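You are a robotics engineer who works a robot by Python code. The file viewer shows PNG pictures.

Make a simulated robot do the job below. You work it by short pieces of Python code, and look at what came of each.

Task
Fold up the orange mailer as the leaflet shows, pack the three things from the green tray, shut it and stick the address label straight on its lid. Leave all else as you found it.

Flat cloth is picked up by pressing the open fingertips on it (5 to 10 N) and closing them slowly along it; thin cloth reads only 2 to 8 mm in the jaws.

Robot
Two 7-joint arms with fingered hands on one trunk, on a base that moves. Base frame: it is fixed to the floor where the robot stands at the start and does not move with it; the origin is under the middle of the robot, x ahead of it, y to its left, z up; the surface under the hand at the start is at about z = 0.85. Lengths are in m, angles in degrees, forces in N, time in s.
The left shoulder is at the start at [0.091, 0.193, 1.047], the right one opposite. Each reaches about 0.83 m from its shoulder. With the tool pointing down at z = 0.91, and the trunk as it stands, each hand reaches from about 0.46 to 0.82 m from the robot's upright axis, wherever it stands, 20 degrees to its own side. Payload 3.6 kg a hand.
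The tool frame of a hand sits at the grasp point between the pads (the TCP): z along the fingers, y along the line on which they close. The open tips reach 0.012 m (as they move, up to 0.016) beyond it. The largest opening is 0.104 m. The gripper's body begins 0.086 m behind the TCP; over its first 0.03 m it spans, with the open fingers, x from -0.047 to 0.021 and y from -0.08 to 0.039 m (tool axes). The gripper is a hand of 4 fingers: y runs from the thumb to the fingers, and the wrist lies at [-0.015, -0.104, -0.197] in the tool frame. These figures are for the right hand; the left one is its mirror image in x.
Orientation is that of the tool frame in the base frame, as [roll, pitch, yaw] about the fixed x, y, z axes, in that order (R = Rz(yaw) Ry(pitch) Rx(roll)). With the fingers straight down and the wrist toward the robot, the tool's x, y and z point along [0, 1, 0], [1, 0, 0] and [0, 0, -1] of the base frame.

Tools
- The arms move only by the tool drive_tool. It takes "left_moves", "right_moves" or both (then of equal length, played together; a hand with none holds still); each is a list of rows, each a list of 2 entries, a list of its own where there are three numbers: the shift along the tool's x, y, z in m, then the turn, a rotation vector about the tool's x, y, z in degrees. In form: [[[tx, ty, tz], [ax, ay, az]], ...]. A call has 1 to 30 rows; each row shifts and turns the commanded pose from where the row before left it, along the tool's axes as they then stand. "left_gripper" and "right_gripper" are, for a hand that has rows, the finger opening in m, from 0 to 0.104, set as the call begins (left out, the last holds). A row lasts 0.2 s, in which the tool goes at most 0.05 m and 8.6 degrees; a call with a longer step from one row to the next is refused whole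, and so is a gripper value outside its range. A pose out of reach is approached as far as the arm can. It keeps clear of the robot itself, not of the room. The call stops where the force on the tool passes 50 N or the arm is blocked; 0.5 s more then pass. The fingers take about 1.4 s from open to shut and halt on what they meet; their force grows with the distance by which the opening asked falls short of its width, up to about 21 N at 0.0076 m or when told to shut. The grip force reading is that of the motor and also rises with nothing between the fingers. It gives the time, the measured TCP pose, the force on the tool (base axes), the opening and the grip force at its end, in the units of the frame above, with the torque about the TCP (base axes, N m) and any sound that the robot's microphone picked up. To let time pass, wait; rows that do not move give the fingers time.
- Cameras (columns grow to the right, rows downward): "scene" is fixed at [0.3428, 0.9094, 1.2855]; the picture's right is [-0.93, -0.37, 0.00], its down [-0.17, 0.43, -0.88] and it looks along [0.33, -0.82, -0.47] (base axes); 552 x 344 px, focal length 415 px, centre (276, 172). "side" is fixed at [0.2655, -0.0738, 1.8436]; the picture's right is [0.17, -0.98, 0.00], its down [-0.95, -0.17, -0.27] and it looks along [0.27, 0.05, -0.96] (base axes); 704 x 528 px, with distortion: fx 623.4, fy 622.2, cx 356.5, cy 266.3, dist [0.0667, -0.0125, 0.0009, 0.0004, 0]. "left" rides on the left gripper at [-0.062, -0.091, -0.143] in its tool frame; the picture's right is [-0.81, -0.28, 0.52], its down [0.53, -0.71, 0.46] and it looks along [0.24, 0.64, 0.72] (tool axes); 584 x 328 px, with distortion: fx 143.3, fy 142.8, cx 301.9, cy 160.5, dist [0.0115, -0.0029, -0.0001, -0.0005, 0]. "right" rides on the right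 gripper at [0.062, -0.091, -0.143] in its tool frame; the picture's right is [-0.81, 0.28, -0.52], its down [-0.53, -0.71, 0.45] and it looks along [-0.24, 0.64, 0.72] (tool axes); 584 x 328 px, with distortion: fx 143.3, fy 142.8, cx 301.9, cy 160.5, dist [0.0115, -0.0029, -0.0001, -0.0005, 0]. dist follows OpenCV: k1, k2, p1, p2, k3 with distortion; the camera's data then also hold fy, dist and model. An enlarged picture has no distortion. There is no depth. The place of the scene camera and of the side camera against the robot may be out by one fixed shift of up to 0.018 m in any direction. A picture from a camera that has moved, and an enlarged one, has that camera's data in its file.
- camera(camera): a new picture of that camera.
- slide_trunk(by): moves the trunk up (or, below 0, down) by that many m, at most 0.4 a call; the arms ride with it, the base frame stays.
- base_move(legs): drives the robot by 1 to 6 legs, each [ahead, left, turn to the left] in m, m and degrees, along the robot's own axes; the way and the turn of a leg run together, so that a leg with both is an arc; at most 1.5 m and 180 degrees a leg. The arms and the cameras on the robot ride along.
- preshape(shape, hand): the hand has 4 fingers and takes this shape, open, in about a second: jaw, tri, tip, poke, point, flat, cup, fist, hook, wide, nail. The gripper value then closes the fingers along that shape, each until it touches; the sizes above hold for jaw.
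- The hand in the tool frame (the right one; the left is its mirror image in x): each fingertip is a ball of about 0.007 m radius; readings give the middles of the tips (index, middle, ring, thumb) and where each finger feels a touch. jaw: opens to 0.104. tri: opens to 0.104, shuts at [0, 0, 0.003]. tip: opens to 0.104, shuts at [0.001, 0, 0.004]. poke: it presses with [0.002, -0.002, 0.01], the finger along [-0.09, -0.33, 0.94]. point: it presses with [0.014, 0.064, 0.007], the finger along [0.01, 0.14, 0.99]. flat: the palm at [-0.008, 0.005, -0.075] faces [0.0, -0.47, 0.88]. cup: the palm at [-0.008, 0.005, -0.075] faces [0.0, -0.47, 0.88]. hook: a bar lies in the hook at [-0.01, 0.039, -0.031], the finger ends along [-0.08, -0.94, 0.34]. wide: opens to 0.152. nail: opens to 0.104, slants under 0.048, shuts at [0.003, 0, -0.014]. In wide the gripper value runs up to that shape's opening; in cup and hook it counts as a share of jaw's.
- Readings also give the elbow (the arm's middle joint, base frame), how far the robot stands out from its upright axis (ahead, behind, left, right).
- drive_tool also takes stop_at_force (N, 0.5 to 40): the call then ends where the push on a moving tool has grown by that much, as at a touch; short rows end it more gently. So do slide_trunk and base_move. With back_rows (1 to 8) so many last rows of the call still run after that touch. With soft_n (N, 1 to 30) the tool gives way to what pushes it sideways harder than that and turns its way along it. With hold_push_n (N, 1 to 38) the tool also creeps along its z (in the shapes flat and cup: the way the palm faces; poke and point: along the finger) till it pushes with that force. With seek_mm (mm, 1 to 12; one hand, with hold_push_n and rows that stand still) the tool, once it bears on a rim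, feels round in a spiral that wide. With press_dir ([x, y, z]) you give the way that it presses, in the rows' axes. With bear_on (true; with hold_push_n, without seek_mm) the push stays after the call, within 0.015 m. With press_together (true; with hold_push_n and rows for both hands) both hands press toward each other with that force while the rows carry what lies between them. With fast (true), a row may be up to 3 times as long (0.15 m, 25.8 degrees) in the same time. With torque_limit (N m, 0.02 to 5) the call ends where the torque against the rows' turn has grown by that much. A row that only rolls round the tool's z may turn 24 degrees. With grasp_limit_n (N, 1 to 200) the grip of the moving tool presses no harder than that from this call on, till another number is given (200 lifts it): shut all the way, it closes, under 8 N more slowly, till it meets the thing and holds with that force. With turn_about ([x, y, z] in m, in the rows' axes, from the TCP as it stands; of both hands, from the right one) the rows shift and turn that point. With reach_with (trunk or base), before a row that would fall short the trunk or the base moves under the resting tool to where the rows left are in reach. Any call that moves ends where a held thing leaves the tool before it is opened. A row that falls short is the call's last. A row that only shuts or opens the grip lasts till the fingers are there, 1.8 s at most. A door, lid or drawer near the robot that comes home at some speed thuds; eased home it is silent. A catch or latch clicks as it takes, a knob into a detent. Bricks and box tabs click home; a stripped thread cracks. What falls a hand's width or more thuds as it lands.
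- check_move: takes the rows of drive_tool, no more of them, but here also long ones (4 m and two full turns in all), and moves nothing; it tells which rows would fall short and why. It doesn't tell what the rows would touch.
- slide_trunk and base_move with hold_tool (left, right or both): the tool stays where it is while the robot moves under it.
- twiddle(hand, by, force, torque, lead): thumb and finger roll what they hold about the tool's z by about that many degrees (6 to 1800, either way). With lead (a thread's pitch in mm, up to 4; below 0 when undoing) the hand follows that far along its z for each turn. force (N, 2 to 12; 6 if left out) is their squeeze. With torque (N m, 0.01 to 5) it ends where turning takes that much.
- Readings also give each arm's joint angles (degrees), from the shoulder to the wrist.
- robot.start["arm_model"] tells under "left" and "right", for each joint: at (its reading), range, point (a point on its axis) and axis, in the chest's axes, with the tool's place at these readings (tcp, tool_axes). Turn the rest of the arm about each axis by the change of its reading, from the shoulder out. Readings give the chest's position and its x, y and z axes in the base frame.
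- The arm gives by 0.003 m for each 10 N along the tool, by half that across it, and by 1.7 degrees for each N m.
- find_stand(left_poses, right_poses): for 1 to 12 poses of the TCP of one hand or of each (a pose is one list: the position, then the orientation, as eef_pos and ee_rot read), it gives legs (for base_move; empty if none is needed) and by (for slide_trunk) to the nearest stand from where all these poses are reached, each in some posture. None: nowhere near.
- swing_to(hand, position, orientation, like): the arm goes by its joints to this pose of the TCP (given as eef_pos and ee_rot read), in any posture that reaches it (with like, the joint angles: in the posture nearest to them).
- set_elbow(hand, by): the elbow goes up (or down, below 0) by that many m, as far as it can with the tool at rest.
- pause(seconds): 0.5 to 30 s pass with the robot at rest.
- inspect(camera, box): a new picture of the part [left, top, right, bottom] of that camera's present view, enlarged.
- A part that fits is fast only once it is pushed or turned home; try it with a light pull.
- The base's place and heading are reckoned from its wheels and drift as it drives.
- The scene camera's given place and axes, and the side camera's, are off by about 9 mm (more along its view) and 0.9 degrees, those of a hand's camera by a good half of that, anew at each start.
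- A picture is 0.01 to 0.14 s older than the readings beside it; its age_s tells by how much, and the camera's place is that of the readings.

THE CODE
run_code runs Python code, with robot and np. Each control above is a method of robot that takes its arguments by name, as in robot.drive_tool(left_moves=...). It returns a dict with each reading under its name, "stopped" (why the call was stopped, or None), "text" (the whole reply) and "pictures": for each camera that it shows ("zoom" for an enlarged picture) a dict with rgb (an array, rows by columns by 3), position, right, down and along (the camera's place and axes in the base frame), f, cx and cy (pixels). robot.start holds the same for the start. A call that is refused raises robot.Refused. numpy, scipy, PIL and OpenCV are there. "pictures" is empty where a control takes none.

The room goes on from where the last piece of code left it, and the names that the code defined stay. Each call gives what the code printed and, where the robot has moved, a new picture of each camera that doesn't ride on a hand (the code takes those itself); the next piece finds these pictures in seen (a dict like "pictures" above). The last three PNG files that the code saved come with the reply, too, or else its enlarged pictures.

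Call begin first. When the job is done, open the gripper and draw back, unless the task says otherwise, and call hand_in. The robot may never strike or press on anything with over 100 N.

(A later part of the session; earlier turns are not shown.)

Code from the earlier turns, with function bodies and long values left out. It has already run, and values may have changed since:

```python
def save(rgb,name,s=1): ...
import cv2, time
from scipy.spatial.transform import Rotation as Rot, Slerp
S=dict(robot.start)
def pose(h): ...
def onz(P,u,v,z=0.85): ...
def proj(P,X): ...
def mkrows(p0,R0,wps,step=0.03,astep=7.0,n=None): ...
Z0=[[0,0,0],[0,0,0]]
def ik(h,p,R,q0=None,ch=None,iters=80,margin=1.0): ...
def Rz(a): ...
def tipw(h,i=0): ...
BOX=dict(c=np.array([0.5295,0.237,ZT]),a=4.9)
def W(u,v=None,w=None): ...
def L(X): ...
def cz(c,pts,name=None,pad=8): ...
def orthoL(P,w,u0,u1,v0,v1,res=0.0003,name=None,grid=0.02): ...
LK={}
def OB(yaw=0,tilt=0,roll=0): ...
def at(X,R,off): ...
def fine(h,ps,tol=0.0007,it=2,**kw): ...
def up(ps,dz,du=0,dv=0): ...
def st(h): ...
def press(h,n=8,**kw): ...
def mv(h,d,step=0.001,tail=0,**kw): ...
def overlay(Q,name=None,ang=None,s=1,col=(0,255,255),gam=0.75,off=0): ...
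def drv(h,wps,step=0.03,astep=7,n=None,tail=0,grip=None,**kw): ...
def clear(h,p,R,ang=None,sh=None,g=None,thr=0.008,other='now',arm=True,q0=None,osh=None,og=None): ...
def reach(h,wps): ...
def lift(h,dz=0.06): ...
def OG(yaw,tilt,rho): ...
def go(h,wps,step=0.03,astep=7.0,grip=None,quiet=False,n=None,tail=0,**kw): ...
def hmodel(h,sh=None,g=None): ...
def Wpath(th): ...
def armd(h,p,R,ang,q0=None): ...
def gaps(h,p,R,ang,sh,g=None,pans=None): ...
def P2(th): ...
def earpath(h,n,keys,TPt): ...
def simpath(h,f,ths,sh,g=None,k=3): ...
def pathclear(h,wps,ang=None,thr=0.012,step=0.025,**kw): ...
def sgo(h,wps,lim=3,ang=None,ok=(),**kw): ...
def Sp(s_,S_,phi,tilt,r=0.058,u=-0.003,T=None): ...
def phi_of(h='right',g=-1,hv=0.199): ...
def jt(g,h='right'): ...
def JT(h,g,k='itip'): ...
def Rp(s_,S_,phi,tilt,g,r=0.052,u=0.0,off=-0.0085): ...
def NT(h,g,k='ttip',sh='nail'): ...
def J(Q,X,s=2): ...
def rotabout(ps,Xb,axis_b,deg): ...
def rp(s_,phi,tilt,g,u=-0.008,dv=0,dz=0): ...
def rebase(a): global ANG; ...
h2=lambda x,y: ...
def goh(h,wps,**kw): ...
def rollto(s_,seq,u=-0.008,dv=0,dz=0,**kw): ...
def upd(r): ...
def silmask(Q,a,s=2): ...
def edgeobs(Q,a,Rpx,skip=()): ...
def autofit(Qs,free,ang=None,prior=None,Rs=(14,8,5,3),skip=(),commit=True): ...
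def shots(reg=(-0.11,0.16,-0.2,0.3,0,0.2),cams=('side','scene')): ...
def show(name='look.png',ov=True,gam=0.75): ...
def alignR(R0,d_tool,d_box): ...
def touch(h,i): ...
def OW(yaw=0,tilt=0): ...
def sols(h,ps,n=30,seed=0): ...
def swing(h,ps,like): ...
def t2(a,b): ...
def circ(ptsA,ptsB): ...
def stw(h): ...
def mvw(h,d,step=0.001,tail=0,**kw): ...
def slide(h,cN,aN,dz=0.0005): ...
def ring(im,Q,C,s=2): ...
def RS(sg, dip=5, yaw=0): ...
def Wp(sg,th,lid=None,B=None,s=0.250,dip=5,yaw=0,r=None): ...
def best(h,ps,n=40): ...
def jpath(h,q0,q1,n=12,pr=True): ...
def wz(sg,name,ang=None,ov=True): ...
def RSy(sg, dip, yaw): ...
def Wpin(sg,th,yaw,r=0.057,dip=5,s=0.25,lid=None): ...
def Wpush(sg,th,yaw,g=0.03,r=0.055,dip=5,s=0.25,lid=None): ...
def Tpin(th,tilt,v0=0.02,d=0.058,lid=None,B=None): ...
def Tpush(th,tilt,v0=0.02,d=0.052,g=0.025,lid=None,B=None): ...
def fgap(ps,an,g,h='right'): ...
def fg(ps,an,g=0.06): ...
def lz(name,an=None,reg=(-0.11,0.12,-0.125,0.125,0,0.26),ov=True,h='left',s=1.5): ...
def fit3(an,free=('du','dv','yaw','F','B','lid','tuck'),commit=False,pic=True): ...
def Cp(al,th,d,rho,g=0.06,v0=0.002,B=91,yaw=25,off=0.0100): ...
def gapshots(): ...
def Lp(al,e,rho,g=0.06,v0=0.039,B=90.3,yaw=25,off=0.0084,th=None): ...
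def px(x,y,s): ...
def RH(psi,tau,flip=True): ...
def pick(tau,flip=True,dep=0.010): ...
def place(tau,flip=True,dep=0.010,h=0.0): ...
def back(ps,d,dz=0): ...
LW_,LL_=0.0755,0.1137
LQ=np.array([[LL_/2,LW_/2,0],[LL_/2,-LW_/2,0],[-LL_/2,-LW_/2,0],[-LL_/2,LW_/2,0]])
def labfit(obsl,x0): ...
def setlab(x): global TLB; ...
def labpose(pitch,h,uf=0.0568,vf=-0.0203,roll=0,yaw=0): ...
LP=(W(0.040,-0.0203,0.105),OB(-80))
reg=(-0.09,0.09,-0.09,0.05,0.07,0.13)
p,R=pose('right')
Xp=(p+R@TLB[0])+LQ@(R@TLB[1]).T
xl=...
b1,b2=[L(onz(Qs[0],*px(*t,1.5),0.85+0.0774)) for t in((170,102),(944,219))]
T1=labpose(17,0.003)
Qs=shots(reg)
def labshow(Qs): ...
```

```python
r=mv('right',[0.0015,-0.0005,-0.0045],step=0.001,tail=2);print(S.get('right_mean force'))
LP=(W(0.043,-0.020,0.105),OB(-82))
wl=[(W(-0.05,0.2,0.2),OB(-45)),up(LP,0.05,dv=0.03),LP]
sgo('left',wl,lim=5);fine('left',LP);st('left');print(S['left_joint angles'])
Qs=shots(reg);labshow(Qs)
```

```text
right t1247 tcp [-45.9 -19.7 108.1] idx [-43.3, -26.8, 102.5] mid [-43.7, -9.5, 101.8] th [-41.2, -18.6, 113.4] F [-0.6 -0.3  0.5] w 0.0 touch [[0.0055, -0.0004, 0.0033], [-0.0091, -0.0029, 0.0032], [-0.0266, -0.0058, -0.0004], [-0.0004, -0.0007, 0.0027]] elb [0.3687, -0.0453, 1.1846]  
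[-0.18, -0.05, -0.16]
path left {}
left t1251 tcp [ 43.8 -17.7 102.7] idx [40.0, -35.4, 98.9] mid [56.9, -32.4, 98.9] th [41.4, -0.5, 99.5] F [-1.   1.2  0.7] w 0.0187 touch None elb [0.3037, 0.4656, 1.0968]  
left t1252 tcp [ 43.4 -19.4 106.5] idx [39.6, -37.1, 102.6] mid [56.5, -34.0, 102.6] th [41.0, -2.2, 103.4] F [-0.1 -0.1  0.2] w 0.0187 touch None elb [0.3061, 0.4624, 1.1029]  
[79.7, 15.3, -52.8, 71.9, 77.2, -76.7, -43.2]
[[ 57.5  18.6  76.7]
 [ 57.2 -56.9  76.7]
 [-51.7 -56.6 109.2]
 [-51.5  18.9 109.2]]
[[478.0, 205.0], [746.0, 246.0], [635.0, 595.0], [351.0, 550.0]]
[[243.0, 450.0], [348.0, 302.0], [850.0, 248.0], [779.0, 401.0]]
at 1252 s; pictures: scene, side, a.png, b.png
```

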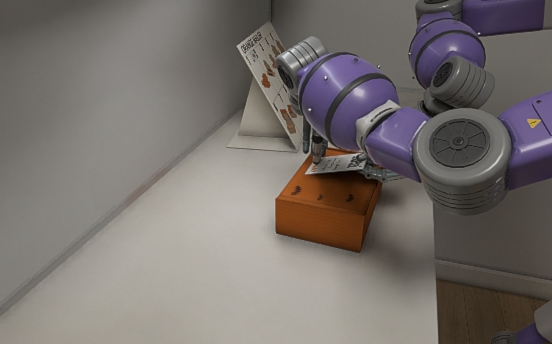

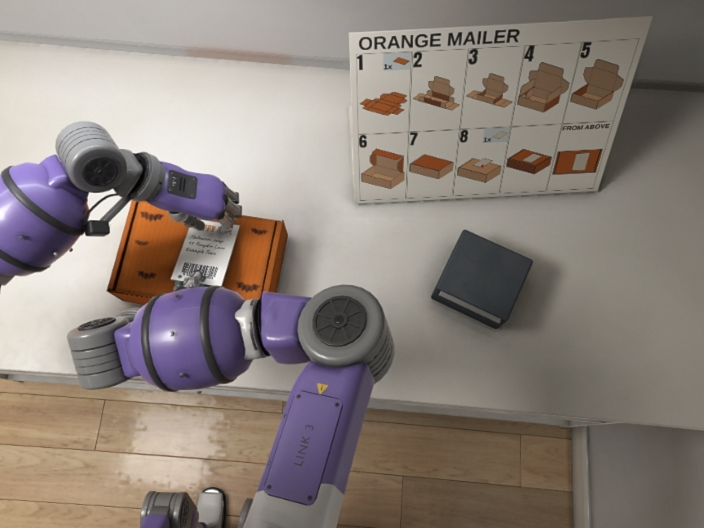

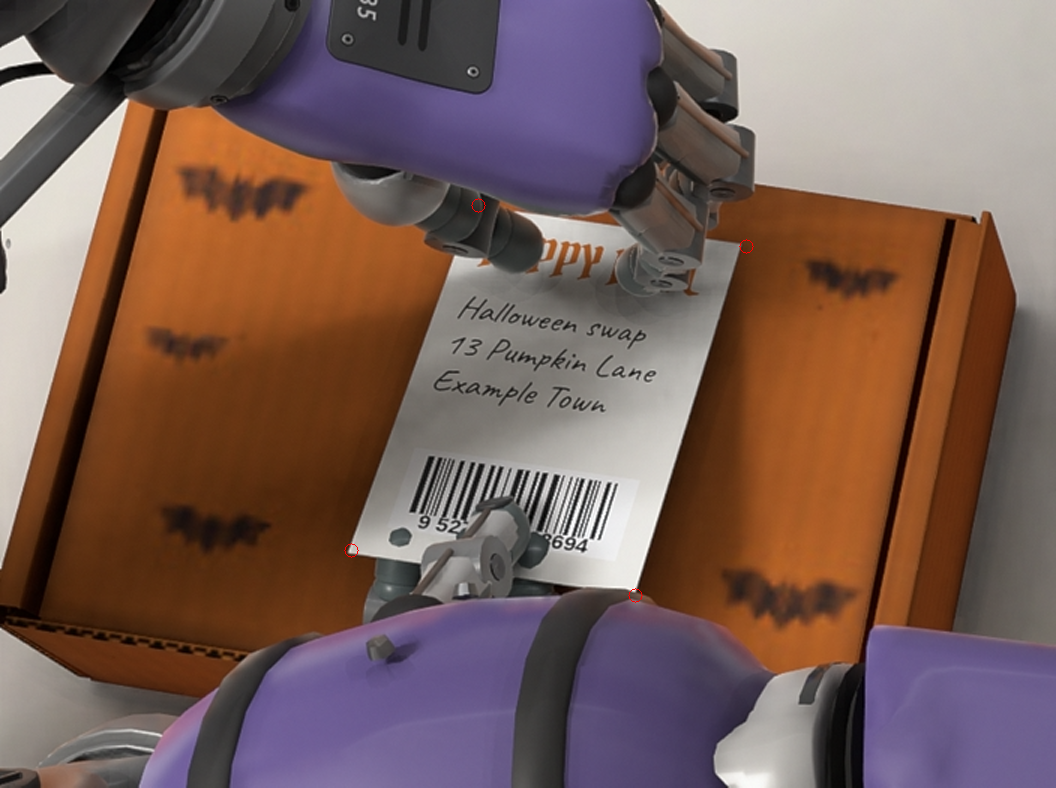

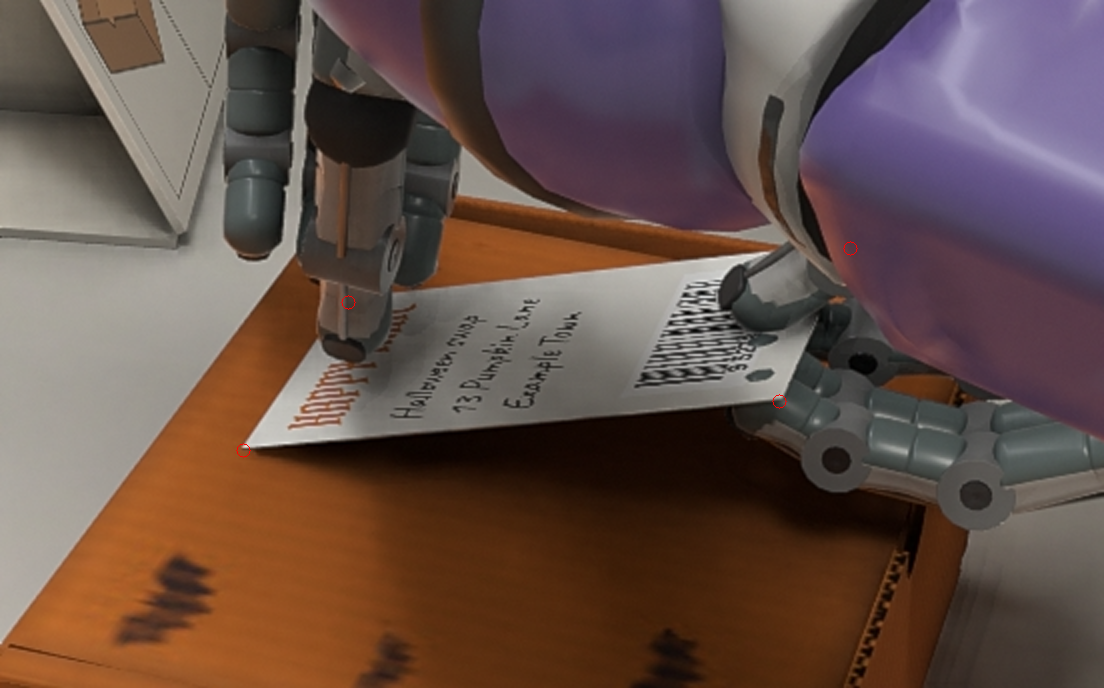

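```python
r=mv('left',[0,0,-0.018],step=0.001,stop_at_force=1.5)
r=press('left',4);st('right')
p,R=pose('right')
r=upd(robot.drive_tool(right_moves=mkrows(p,R,[up((p,R),0.002)],n=2)+[Z0]*2,right_gripper=0.012,grasp_limit_n=200));st('right');st('left')
Qs=shots(reg);overlay(Qs[0],'a.png',col=None,s=1.5,gam=1);overlay(Qs[1],'b.png',col=None,s=2,gam=1)
```

```text
left t1255 tcp [ 43.7 -19.7  97.5] idx [40.0, -37.4, 93.6] mid [56.8, -34.3, 93.6] th [41.4, -2.5, 94.4] F [ 0.3 -0.5  1.1] w 0.0188 touch [[-0.0091, 0.0181, 0.0128], None, None, None] elb [0.3026, 0.4589, 1.0988] stopped in row 11 (left hand): the force on the tool changed by as much as was asked; the  
left t1256 tcp [ 43.9 -20.   97.1] idx [40.2, -37.7, 93.3] mid [57.0, -34.7, 93.2] th [41.6, -2.8, 93.9] F [-0.3 -1.2  3.4] w 0.0189 touch [[-0.0104, 0.0165, 0.0122], None, None, None] elb [0.3026, 0.4589, 1.0988]  
right t1256 tcp [-46.1 -19.6 108. ] idx [-43.5, -26.7, 102.4] mid [-43.9, -9.4, 101.7] th [-41.3, -18.8, 111.9] F [-0.2 -0.6 -0.7] w 0.0 touch [[0.006, 0.0015, 0.0026], [-0.01, -0.0018, 0.0039], [-0.0274, -0.0047, 0.0012], [-0.0002, -0.0012, 0.0036]] elb [0.3687, -0.0453, 1.1846]  
right t1257 tcp [-46.6 -20.3 110.5] idx [-49.7, -30.3, 95.6] mid [-49.2, -10.8, 95.0] th [-38.6, -18.4, 121.1] F [ 0.3 -0.   0.5] w 0.014 touch [[0.0069, 0.0101, 0.0018], [-0.0133, 0.0421, -0.0154], None, None] elb [0.3674, -0.0418, 1.1849]  
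left t1257 tcp [ 41.9 -19.6  95.2] idx [38.2, -37.3, 91.4] mid [55.0, -34.2, 91.3] th [39.1, -1.2, 92.9] F [0.4 0.2 2.9] w 0.0191 touch [[-0.0103, 0.0178, 0.0122], None, None, None] elb [0.2999, 0.4635, 1.0951]
at 1257 s; pictures: scene, side, a.png, b.png
```

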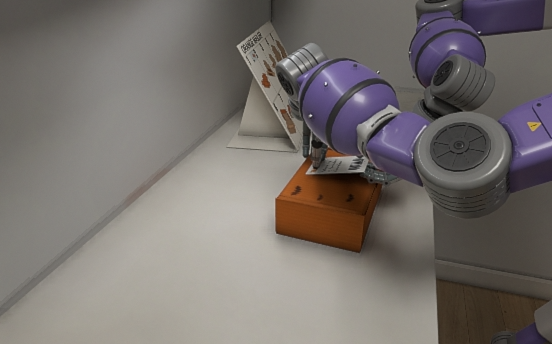

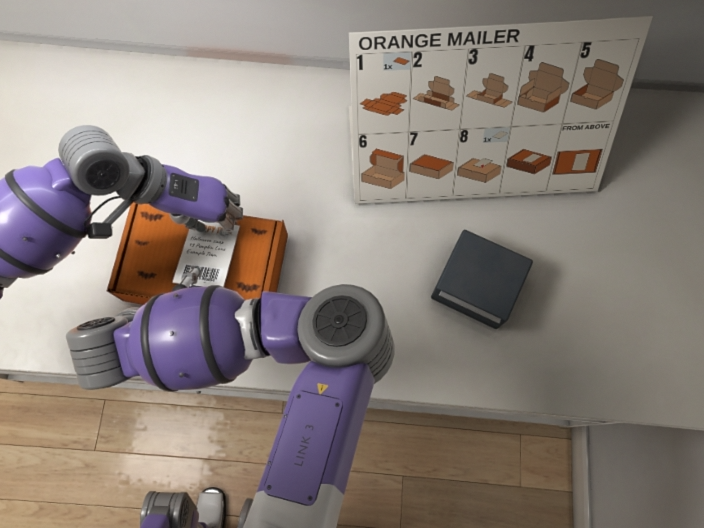

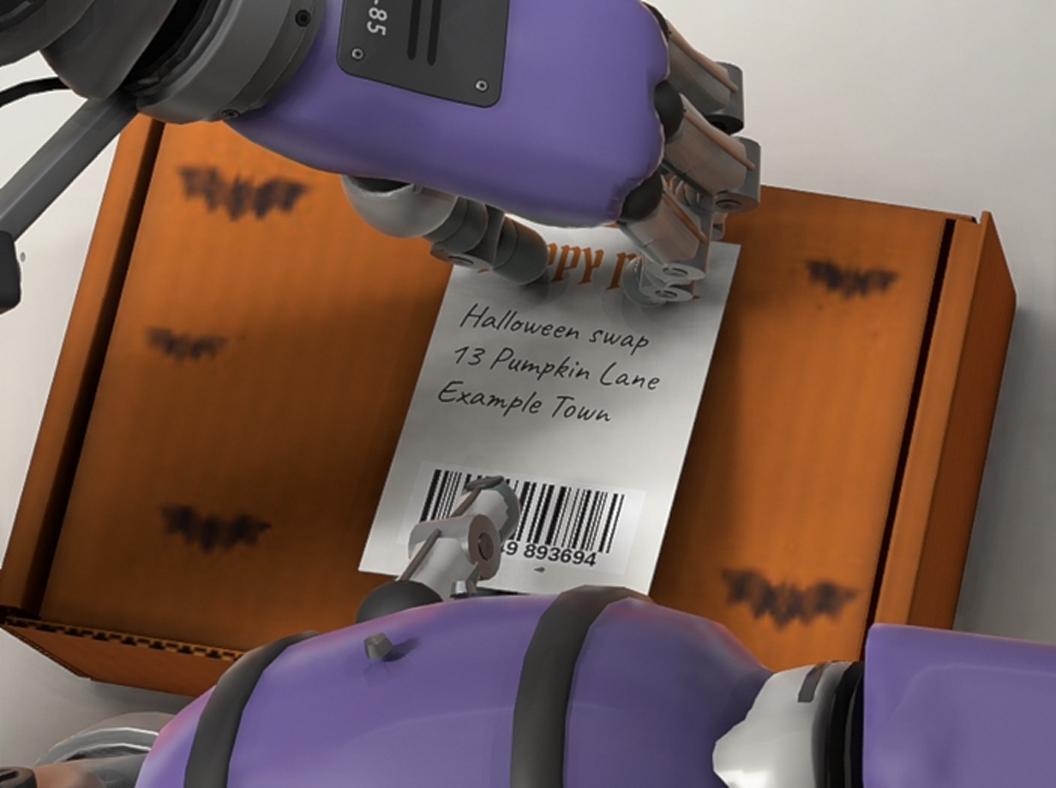

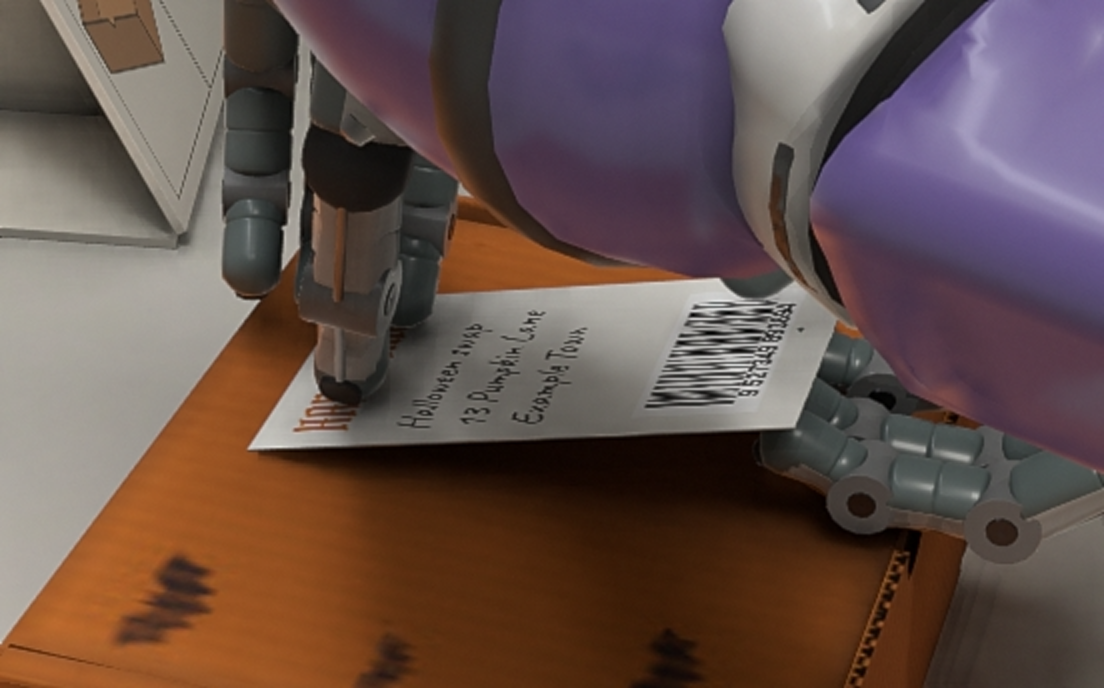

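```python
p,R=pose('right')
r=drv('right',[up((p,R),0.003,du=-0.004),up((p,R),0.005,du=-0.022)],step=0.001,tail=3);st('left')
Qs=shots(reg);overlay(Qs[0],'a.png',col=None,s=1.5,gam=1);overlay(Qs[1],'b.png',col=None,s=2,gam=1)
```

```text
right t1263 tcp [-67.7 -23.2 115.7] idx [-68.8, -31.1, 104.0] mid [-70.0, -15.3, 100.0] th [-59.7, -21.3, 126.3] F [ 0.   0.1 -0.1] w 0.0123 touch None elb [0.3675, -0.0416, 1.1855]  
left t1263 tcp [ 42.5 -20.2  90.5] idx [37.9, -38.3, 88.0] mid [55.6, -34.8, 86.6] th [40.1, -3.4, 87.4] F [-1.2 -1.   3.2] w 0.0204 touch [None, [0.0121, 0.0138, 0.0116], None, [-0.004, -0.0203, 0.0122]] elb [0.3011, 0.4634, 1.0967]
at 1263 s; pictures: scene, side, a.png, b.png
```

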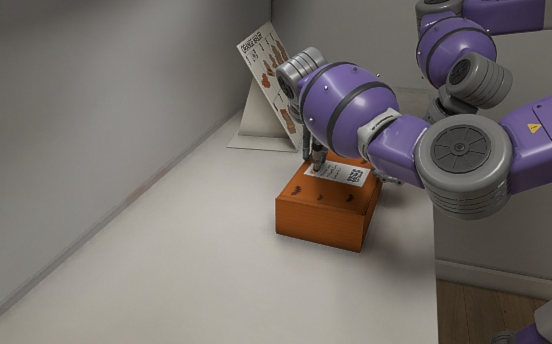

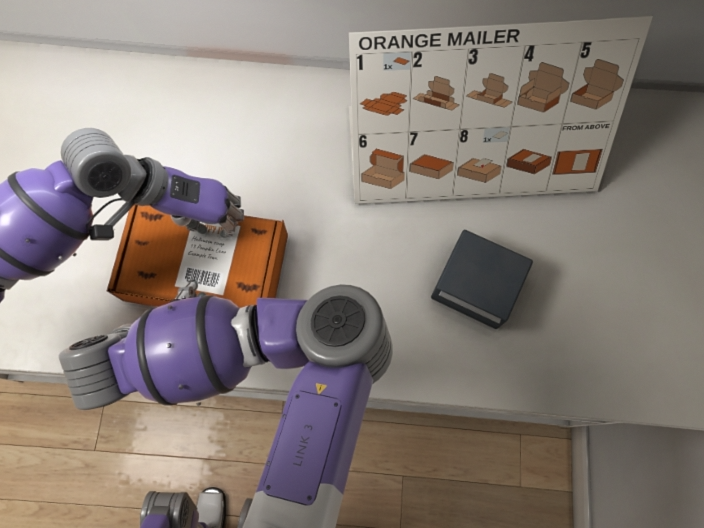

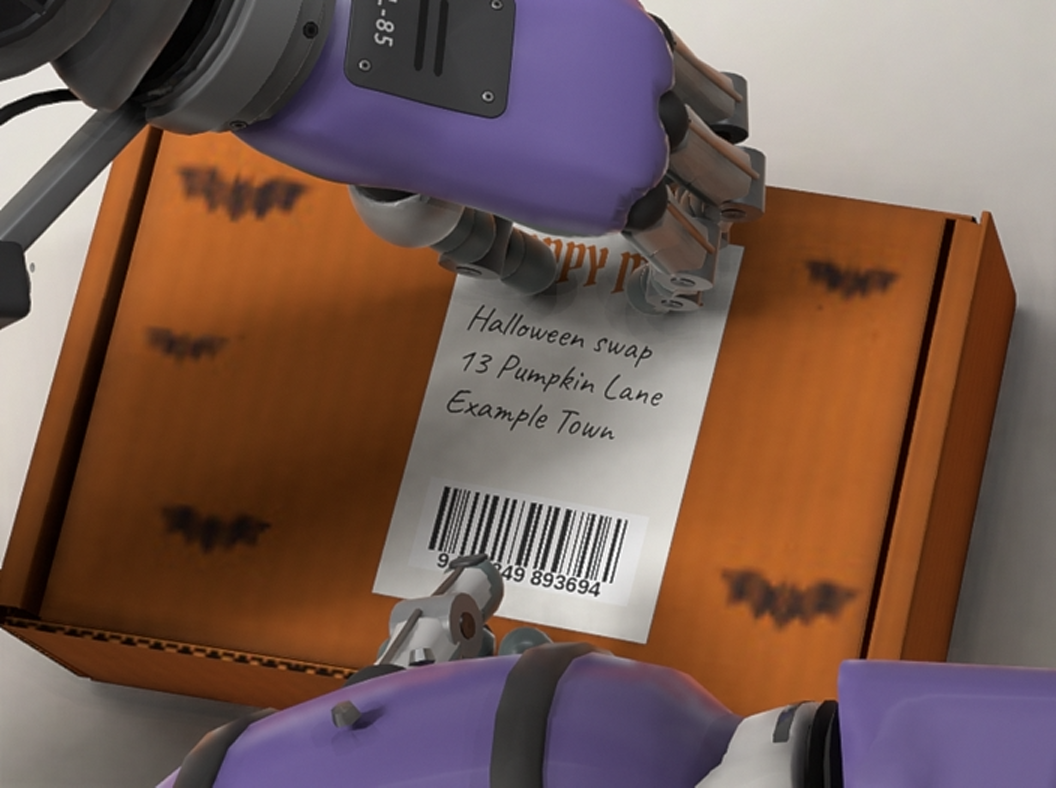

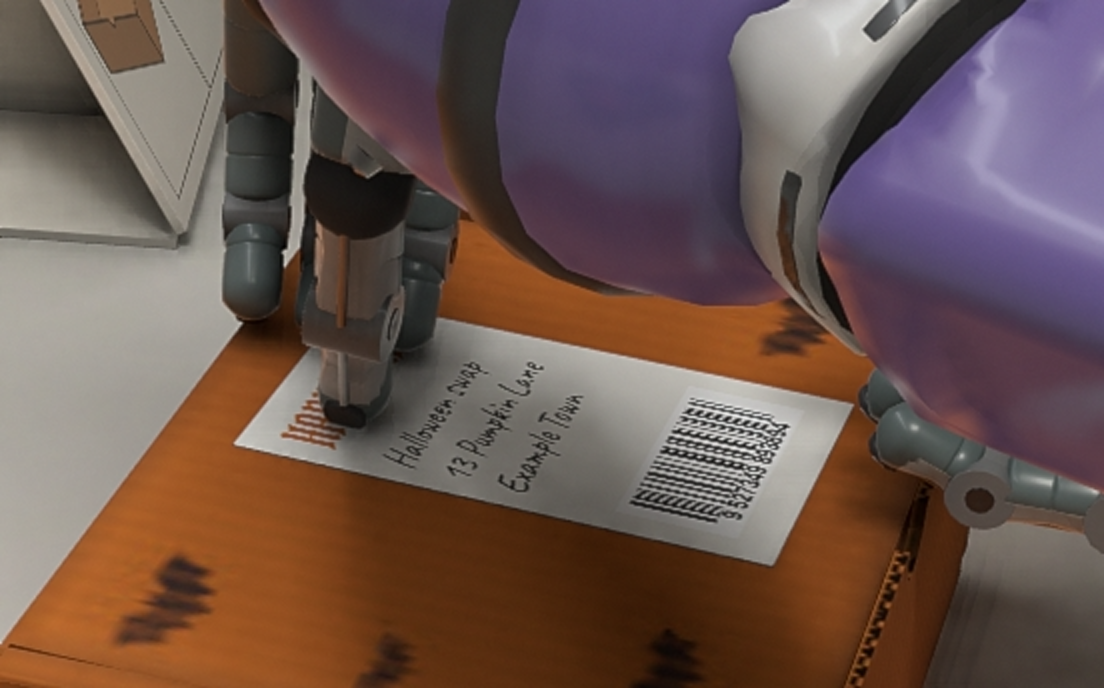

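```python
xl=labfit([(Qs[0],1.5,[None,(744,246),(646,642),(372,591)]),(Qs[1],2,[(234,443),None,(853,404),(774,565)])],np.array([0,-0.02,0.076,0,0,0.]))
p,R=pose('right')
wr=[up((p,R),0.035,du=-0.008),(W(-0.02,-0.17,0.19),RH(0,25))]
pathclear('right',wr);reach('right',wr)
goh('right',wr,step=0.015,astep=4);st('left')
```

```text
label c [  1.3 -17.2  76.3] roll,pitch,yaw [ 0.28 -1.57 -1.79] res [-0.  -0.2 -0.1  0.2  0.1  0.1  0.1  0.1 -0.   0.1 -0.2 -0.2]
[[ 59.3  18.7  78.1]
 [ 56.9 -56.7  77.7]
 [-56.7 -53.2  74.6]
 [-54.3  22.3  74.9]]
path right {}
right every row is in reach
right t1266 tcp [ -21.2 -168.5  189.2] idx [-23.1, -174.1, 176.3] mid [-23.2, -157.8, 175.1] th [-12.9, -169.0, 199.8] F [ 0.6 -0.1  0.2] w 0.0123 touch None elb [0.2968, -0.2156, 1.2394]  
left t1266 tcp [ 43.  -20.   90.9] idx [39.7, -37.3, 86.7] mid [55.3, -35.6, 86.2] th [40.7, -3.2, 87.8] F [ 0.1 -0.2  4.2] w 0.0195 touch [None, [0.012, 0.0146, 0.0122], None, None] elb [0.298, 0.4598, 1.0961]
at 1266 s; pictures: scene, side
```

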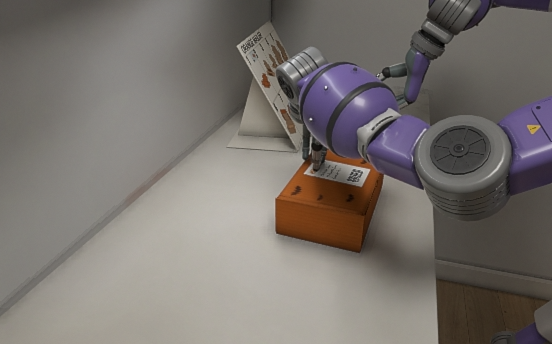

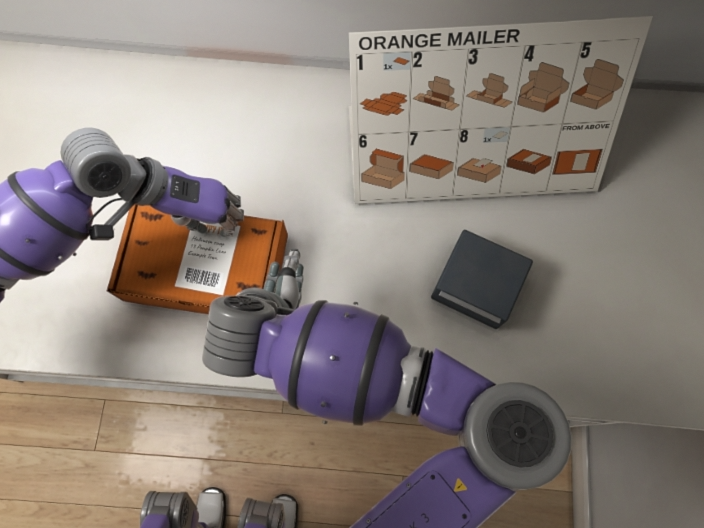

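```python
def labauto(Q):
    im=np.asarray(Q['rgb']).astype(int);g=((im[...,2]>0.62*im[...,0])&(im.sum(2)>200)).astype(np.uint8)
    return g
def ltop(name,res=0.0003):
    Q=cz('side',[W(u,v,0.076) for u in(-0.085,0.085) for v in(-0.13,0.13)],pad=2);LK['side']=Q
    return orthoL(Q,0.076,-0.085,0.085,-0.13,0.13,res,name,grid=0)
im0=ltop('a.png')
p,R=pose('left');T=rotabout((p,R),[0.044,-0.02,0.09],[0,0,1],3.0)
r=upd(robot.drive_tool(left_moves=mkrows(p,R,[T],n=6)+[Z0]*2,hold_push_n=4));st('left')
im1=ltop('b.png')
```

```text
left t1268 tcp [ 42.5 -20.5  90.5] idx [40.1, -37.9, 86.3] mid [56.4, -35.0, 86.1] th [39.0, -2.2, 87.7] F [ 1.1 -0.2  4.5] w 0.0201 touch [None, [0.0113, 0.0149, 0.0121], None, None] elb [0.2965, 0.4646, 1.0932]
at 1268 s; pictures: scene, side, a.png, b.png
```

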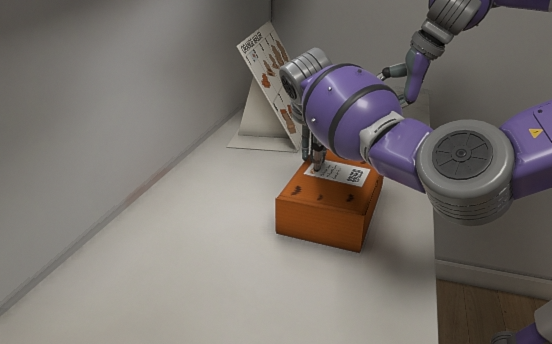

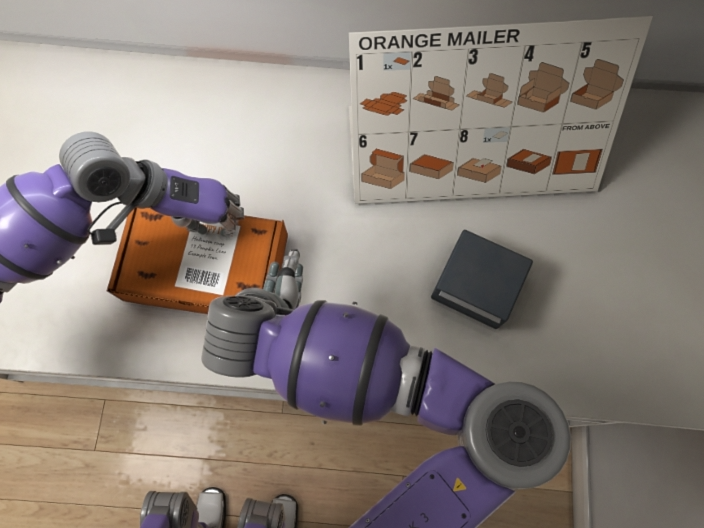

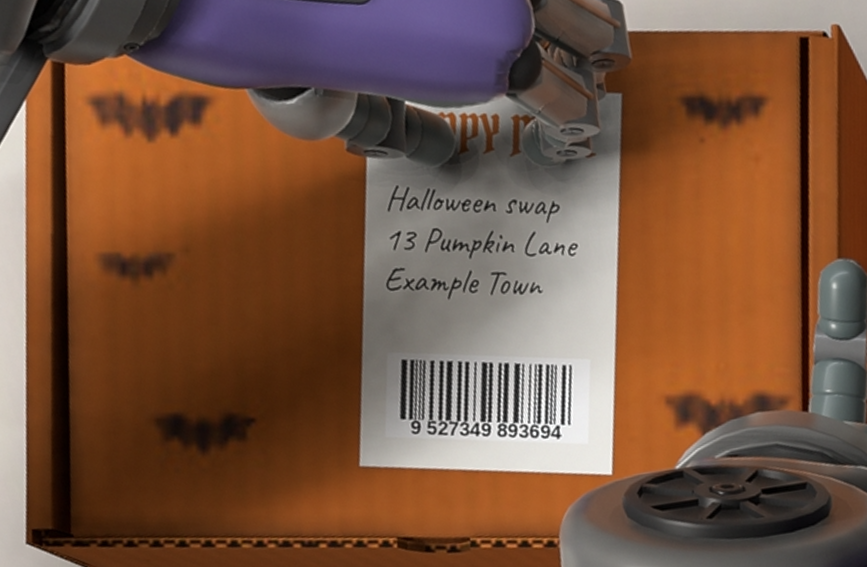

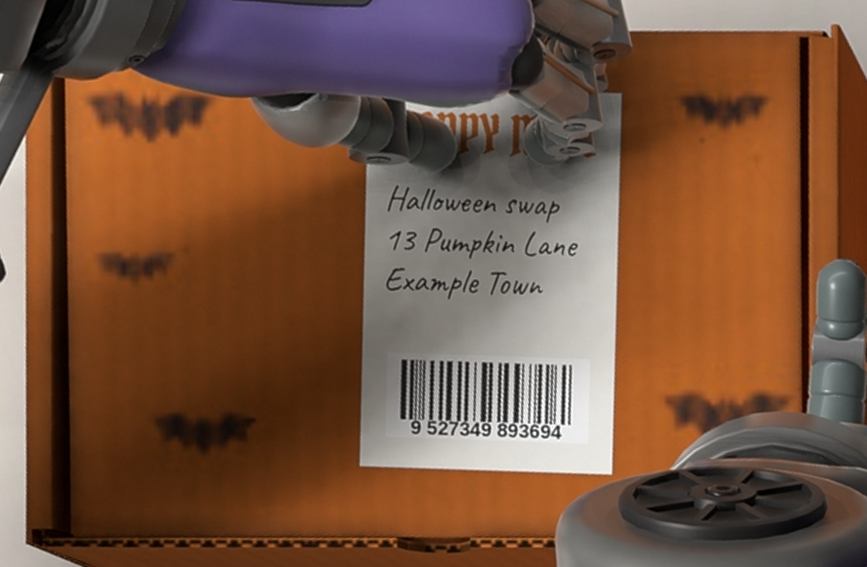

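```python
lift('left',0.03)
LP2=(W(0.002,-0.020,0.100),OG(-10,0,2.3))
print(np.round(ik('left',*LP2)[0]),clear('left',*LP2,g=0.07))
sgo('left',[up(LP2,0.02),LP2],grip=0.07,lim=3);fine('left',LP2)
r=mv('left',[0,0,-0.016],step=0.001,stop_at_force=1.5)
r=upd(robot.drive_tool(left_moves=[Z0]*4,hold_push_n=3));st('left')
im0=ltop('a.png')
p,R=pose('left');T=rotabout((p,R),[0.045,-0.02,0.09],[0,0,1],2.2)
r=upd(robot.drive_tool(left_moves=mkrows(p,R,[T],n=6)+[Z0]*2,hold_push_n=3));st('left')
im1=ltop('b.png')
```

```text
left t1269 tcp [ 44.6 -20.2 116.2] idx [42.2, -37.7, 112.0] mid [58.5, -34.7, 111.8] th [41.1, -1.9, 113.4] F [0.4 0.4 0.2] w 0.0202 touch None elb [0.3057, 0.4682, 1.1035]  
[ 65.  17. -56. 108.  19. -91.  48.] 
path left {}
left t1272 tcp [  0.3 -19.3 100.9] idx [41.1, -32.1, 97.5] mid [44.2, -15.6, 98.7] th [-41.5, -12.2, 97.0] F [-0.1 -0.5 -0.1] w 0.0694 touch None elb [0.2589, 0.4674, 1.0383]  
left t1276 tcp [  1.5 -19.1  87.4] idx [42.3, -31.9, 84.5] mid [45.4, -15.4, 85.6] th [-40.2, -12.1, 83.0] F [ 0.7  0.1 -0.2] w 0.0694 touch [None, None, None, [-0.0043, -0.0477, 0.011]] elb [0.2558, 0.4726, 1.0328] stopped in row 13 (left hand): the force on the tool changed by as much as was asked; the  
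left t1277 tcp [  1.9 -18.6  87.1] idx [42.6, -31.4, 84.2] mid [45.7, -14.9, 85.3] th [-39.9, -11.6, 82.7] F [-0.3 -0.1  4.2] w 0.0696 touch [None, [0.0073, 0.0422, 0.0121], None, [-0.0043, -0.0483, 0.0107]] elb [0.2558, 0.4726, 1.0328]  
left t1279 tcp [  1.3 -18.2  88.9] idx [42.5, -29.3, 85.9] mid [44.9, -12.7, 87.1] th [-40.8, -12.9, 84.6] F [-0.3  1.8  3.6] w 0.0719 touch [None, None, None, [-0.0025, -0.0475, 0.0112]] elb [0.2574, 0.4643, 1.0318]
at 1279 s; pictures: scene, side, a.png, b.png
```

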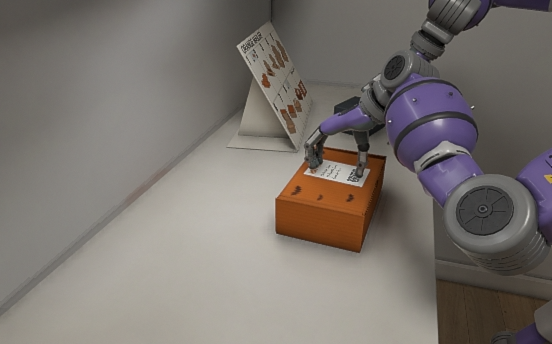

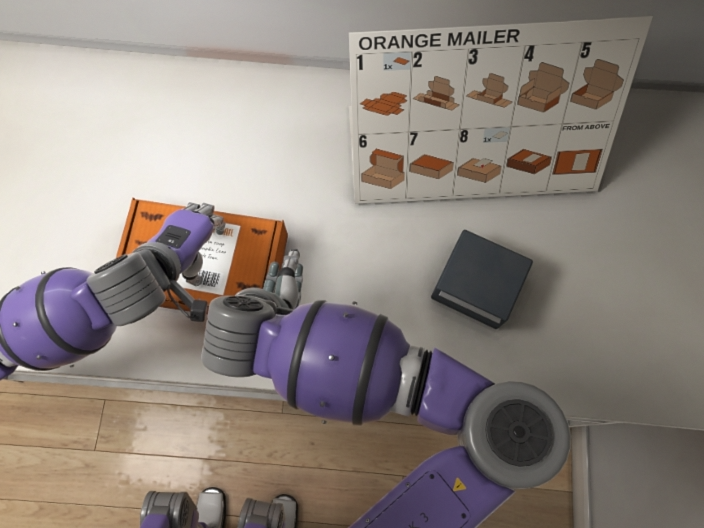

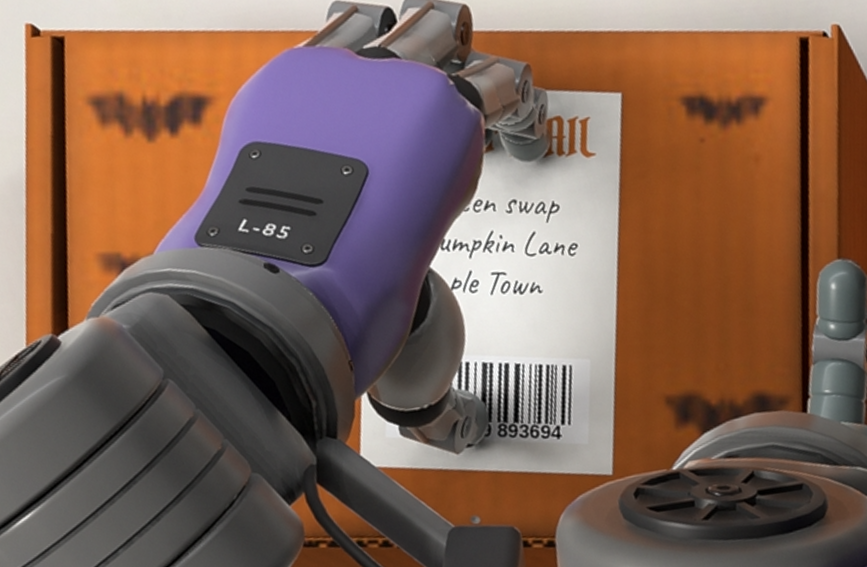

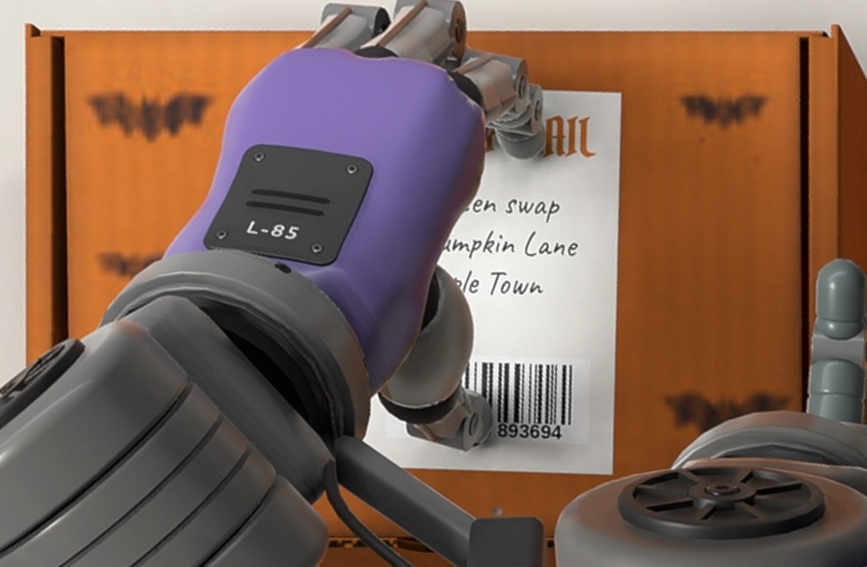

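```python
lift('left',0.02)
def thp(u,v,w): return at(np.array([u,v,w]),OG(-10,0,10),[0,-0.042,0.003])
sgo('left',[thp(-0.046,0.032,0.10),thp(-0.046,0.032,0.088)],lim=3,grip=0.07);fine('left',thp(-0.046,0.032,0.088))
r=mv('left',[0,0,-0.009],step=0.001,stop_at_force=1.2)
r=upd(robot.drive_tool(left_moves=[Z0]*3,hold_push_n=1.5));st('left')
im0=ltop('a.png')
vth=L(tipw('left',3))[1]
r=mv('left',[0,0.0235-vth,0],step=0.001,tail=3);print(S.get('left_mean force'))
im1=ltop('b.png')
```

```text
left t1279 tcp [  1.4 -19.5 105.7] idx [42.7, -30.5, 102.8] mid [45.1, -13.9, 104.0] th [-41.5, -13.5, 101.3] F [ 0.1 -0.   0.3] w 0.0683 touch None elb [0.2631, 0.4648, 1.0387]  
path left {'lid:ttip': 7.0}
left t1280 tcp [ -6.9  24.6 100.6] idx [33.9, 11.8, 103.4] mid [36.8, 28.3, 104.9] th [-48.1, 32.5, 90.2] F [-0.2 -0.4  0.3] w 0.0684 touch None elb [0.2226, 0.5188, 1.031]  
left t1284 tcp [-6.  23.8 93.4] idx [34.9, 11.2, 95.6] mid [37.7, 27.7, 97.1] th [-47.4, 31.5, 83.5] F [ 0.2 -0.1  2.6] w 0.0722 touch [None, None, None, [-0.0037, -0.0481, 0.0119]] elb [0.2224, 0.5125, 1.0297] stopped in row 7 (left hand): the force on the tool changed by as much as was asked; the c 
left t1284 tcp [-4.4 22.6 93.5] idx [36.5, 10.0, 95.7] mid [39.3, 26.5, 97.3] th [-45.8, 30.2, 83.6] F [ 0.   0.3 -0.7] w 0.0683 touch [None, None, None, [-0.0039, -0.0485, 0.0112]] elb [0.2222, 0.5122, 1.0247]  
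left t1286 tcp [-5.  18.1 94. ] idx [35.9, 5.5, 96.2] mid [38.7, 22.0, 97.8] th [-46.4, 25.8, 84.1] F [-0.7  0.5  1.7] w 0.0714 touch [None, None, None, [-0.0032, -0.0485, 0.0103]] elb [0.2254, 0.5066, 1.0254]  
[-0.35, 0.96, 1.6]
at 1286 s; pictures: scene, side, a.png, b.png
```

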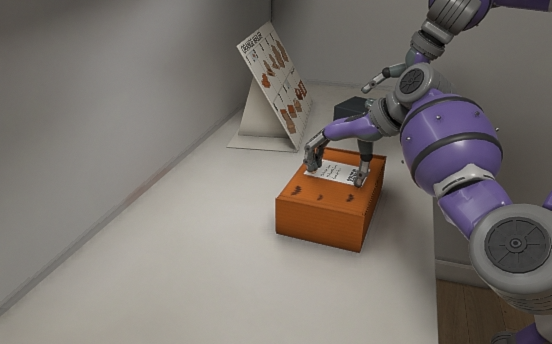

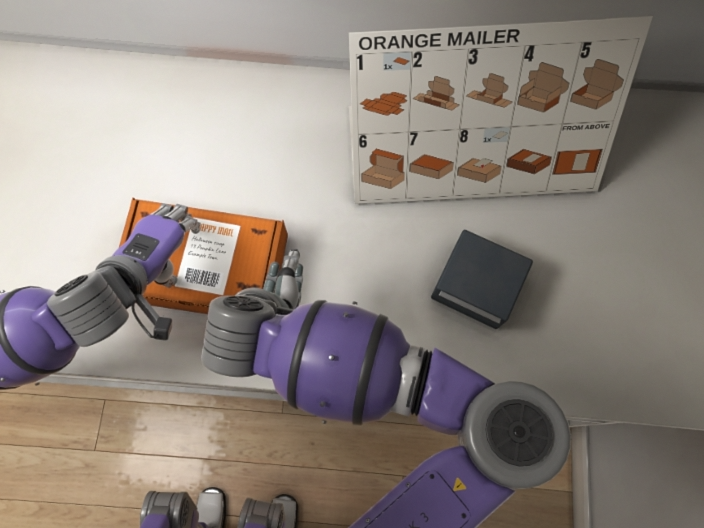

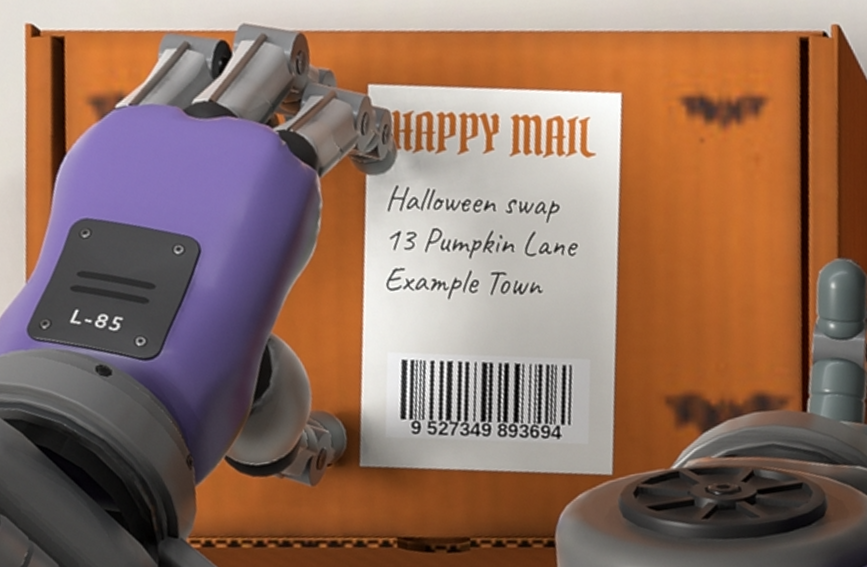

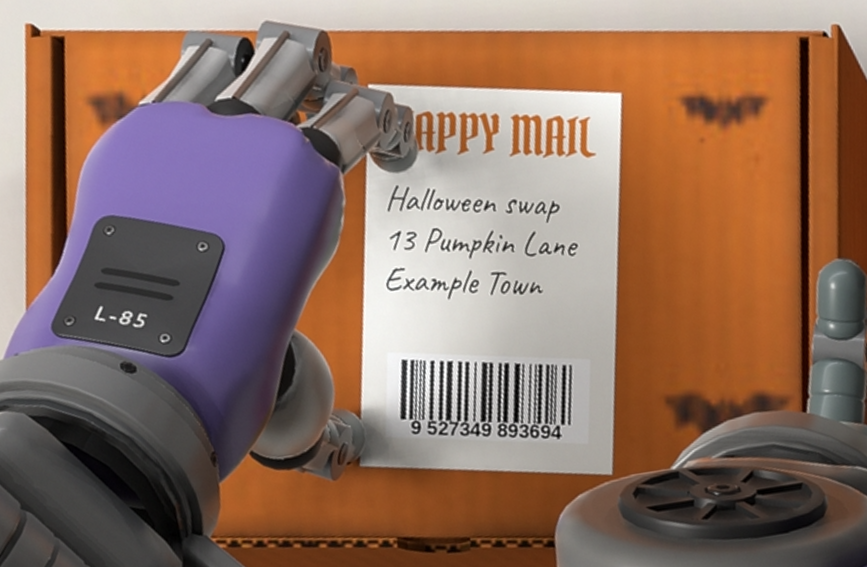

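```python
r=mv('left',[0,-0.009,0],step=0.001,tail=3);print(S.get('left_mean force'))
im2=ltop('a.png')
def shift(im0,im1,box):
    x0,y0,x1,y1=box;g=lambda i:cv2.cvtColor(i[y0:y1,x0:x1],cv2.COLOR_RGB2GRAY).astype(np.float32)
    (dx,dy),c=cv2.phaseCorrelate(g(im0),g(im1),cv2.createHanningWindow((x1-x0,y1-y0),cv2.CV_32F));return round(dx*0.3,2),round(dy*0.3,2)
print('label',shift(im0,im2,(480,340,640,490)),'box',shift(im0,im2,(660,10,860,150)))
```

```text
left t1289 tcp [-4.9  9.2 94.1] idx [36.0, -3.4, 96.4] mid [38.8, 13.1, 97.9] th [-46.3, 16.8, 84.2] F [-0.4  0.   0. ] w 0.0679 touch None elb [0.2289, 0.4989, 1.0245]  
[0.04, 0.54, 0.83]
label (9.23, -0.85) box (6.88, -2.44)
at 1289 s; pictures: scene, side, a.png
```

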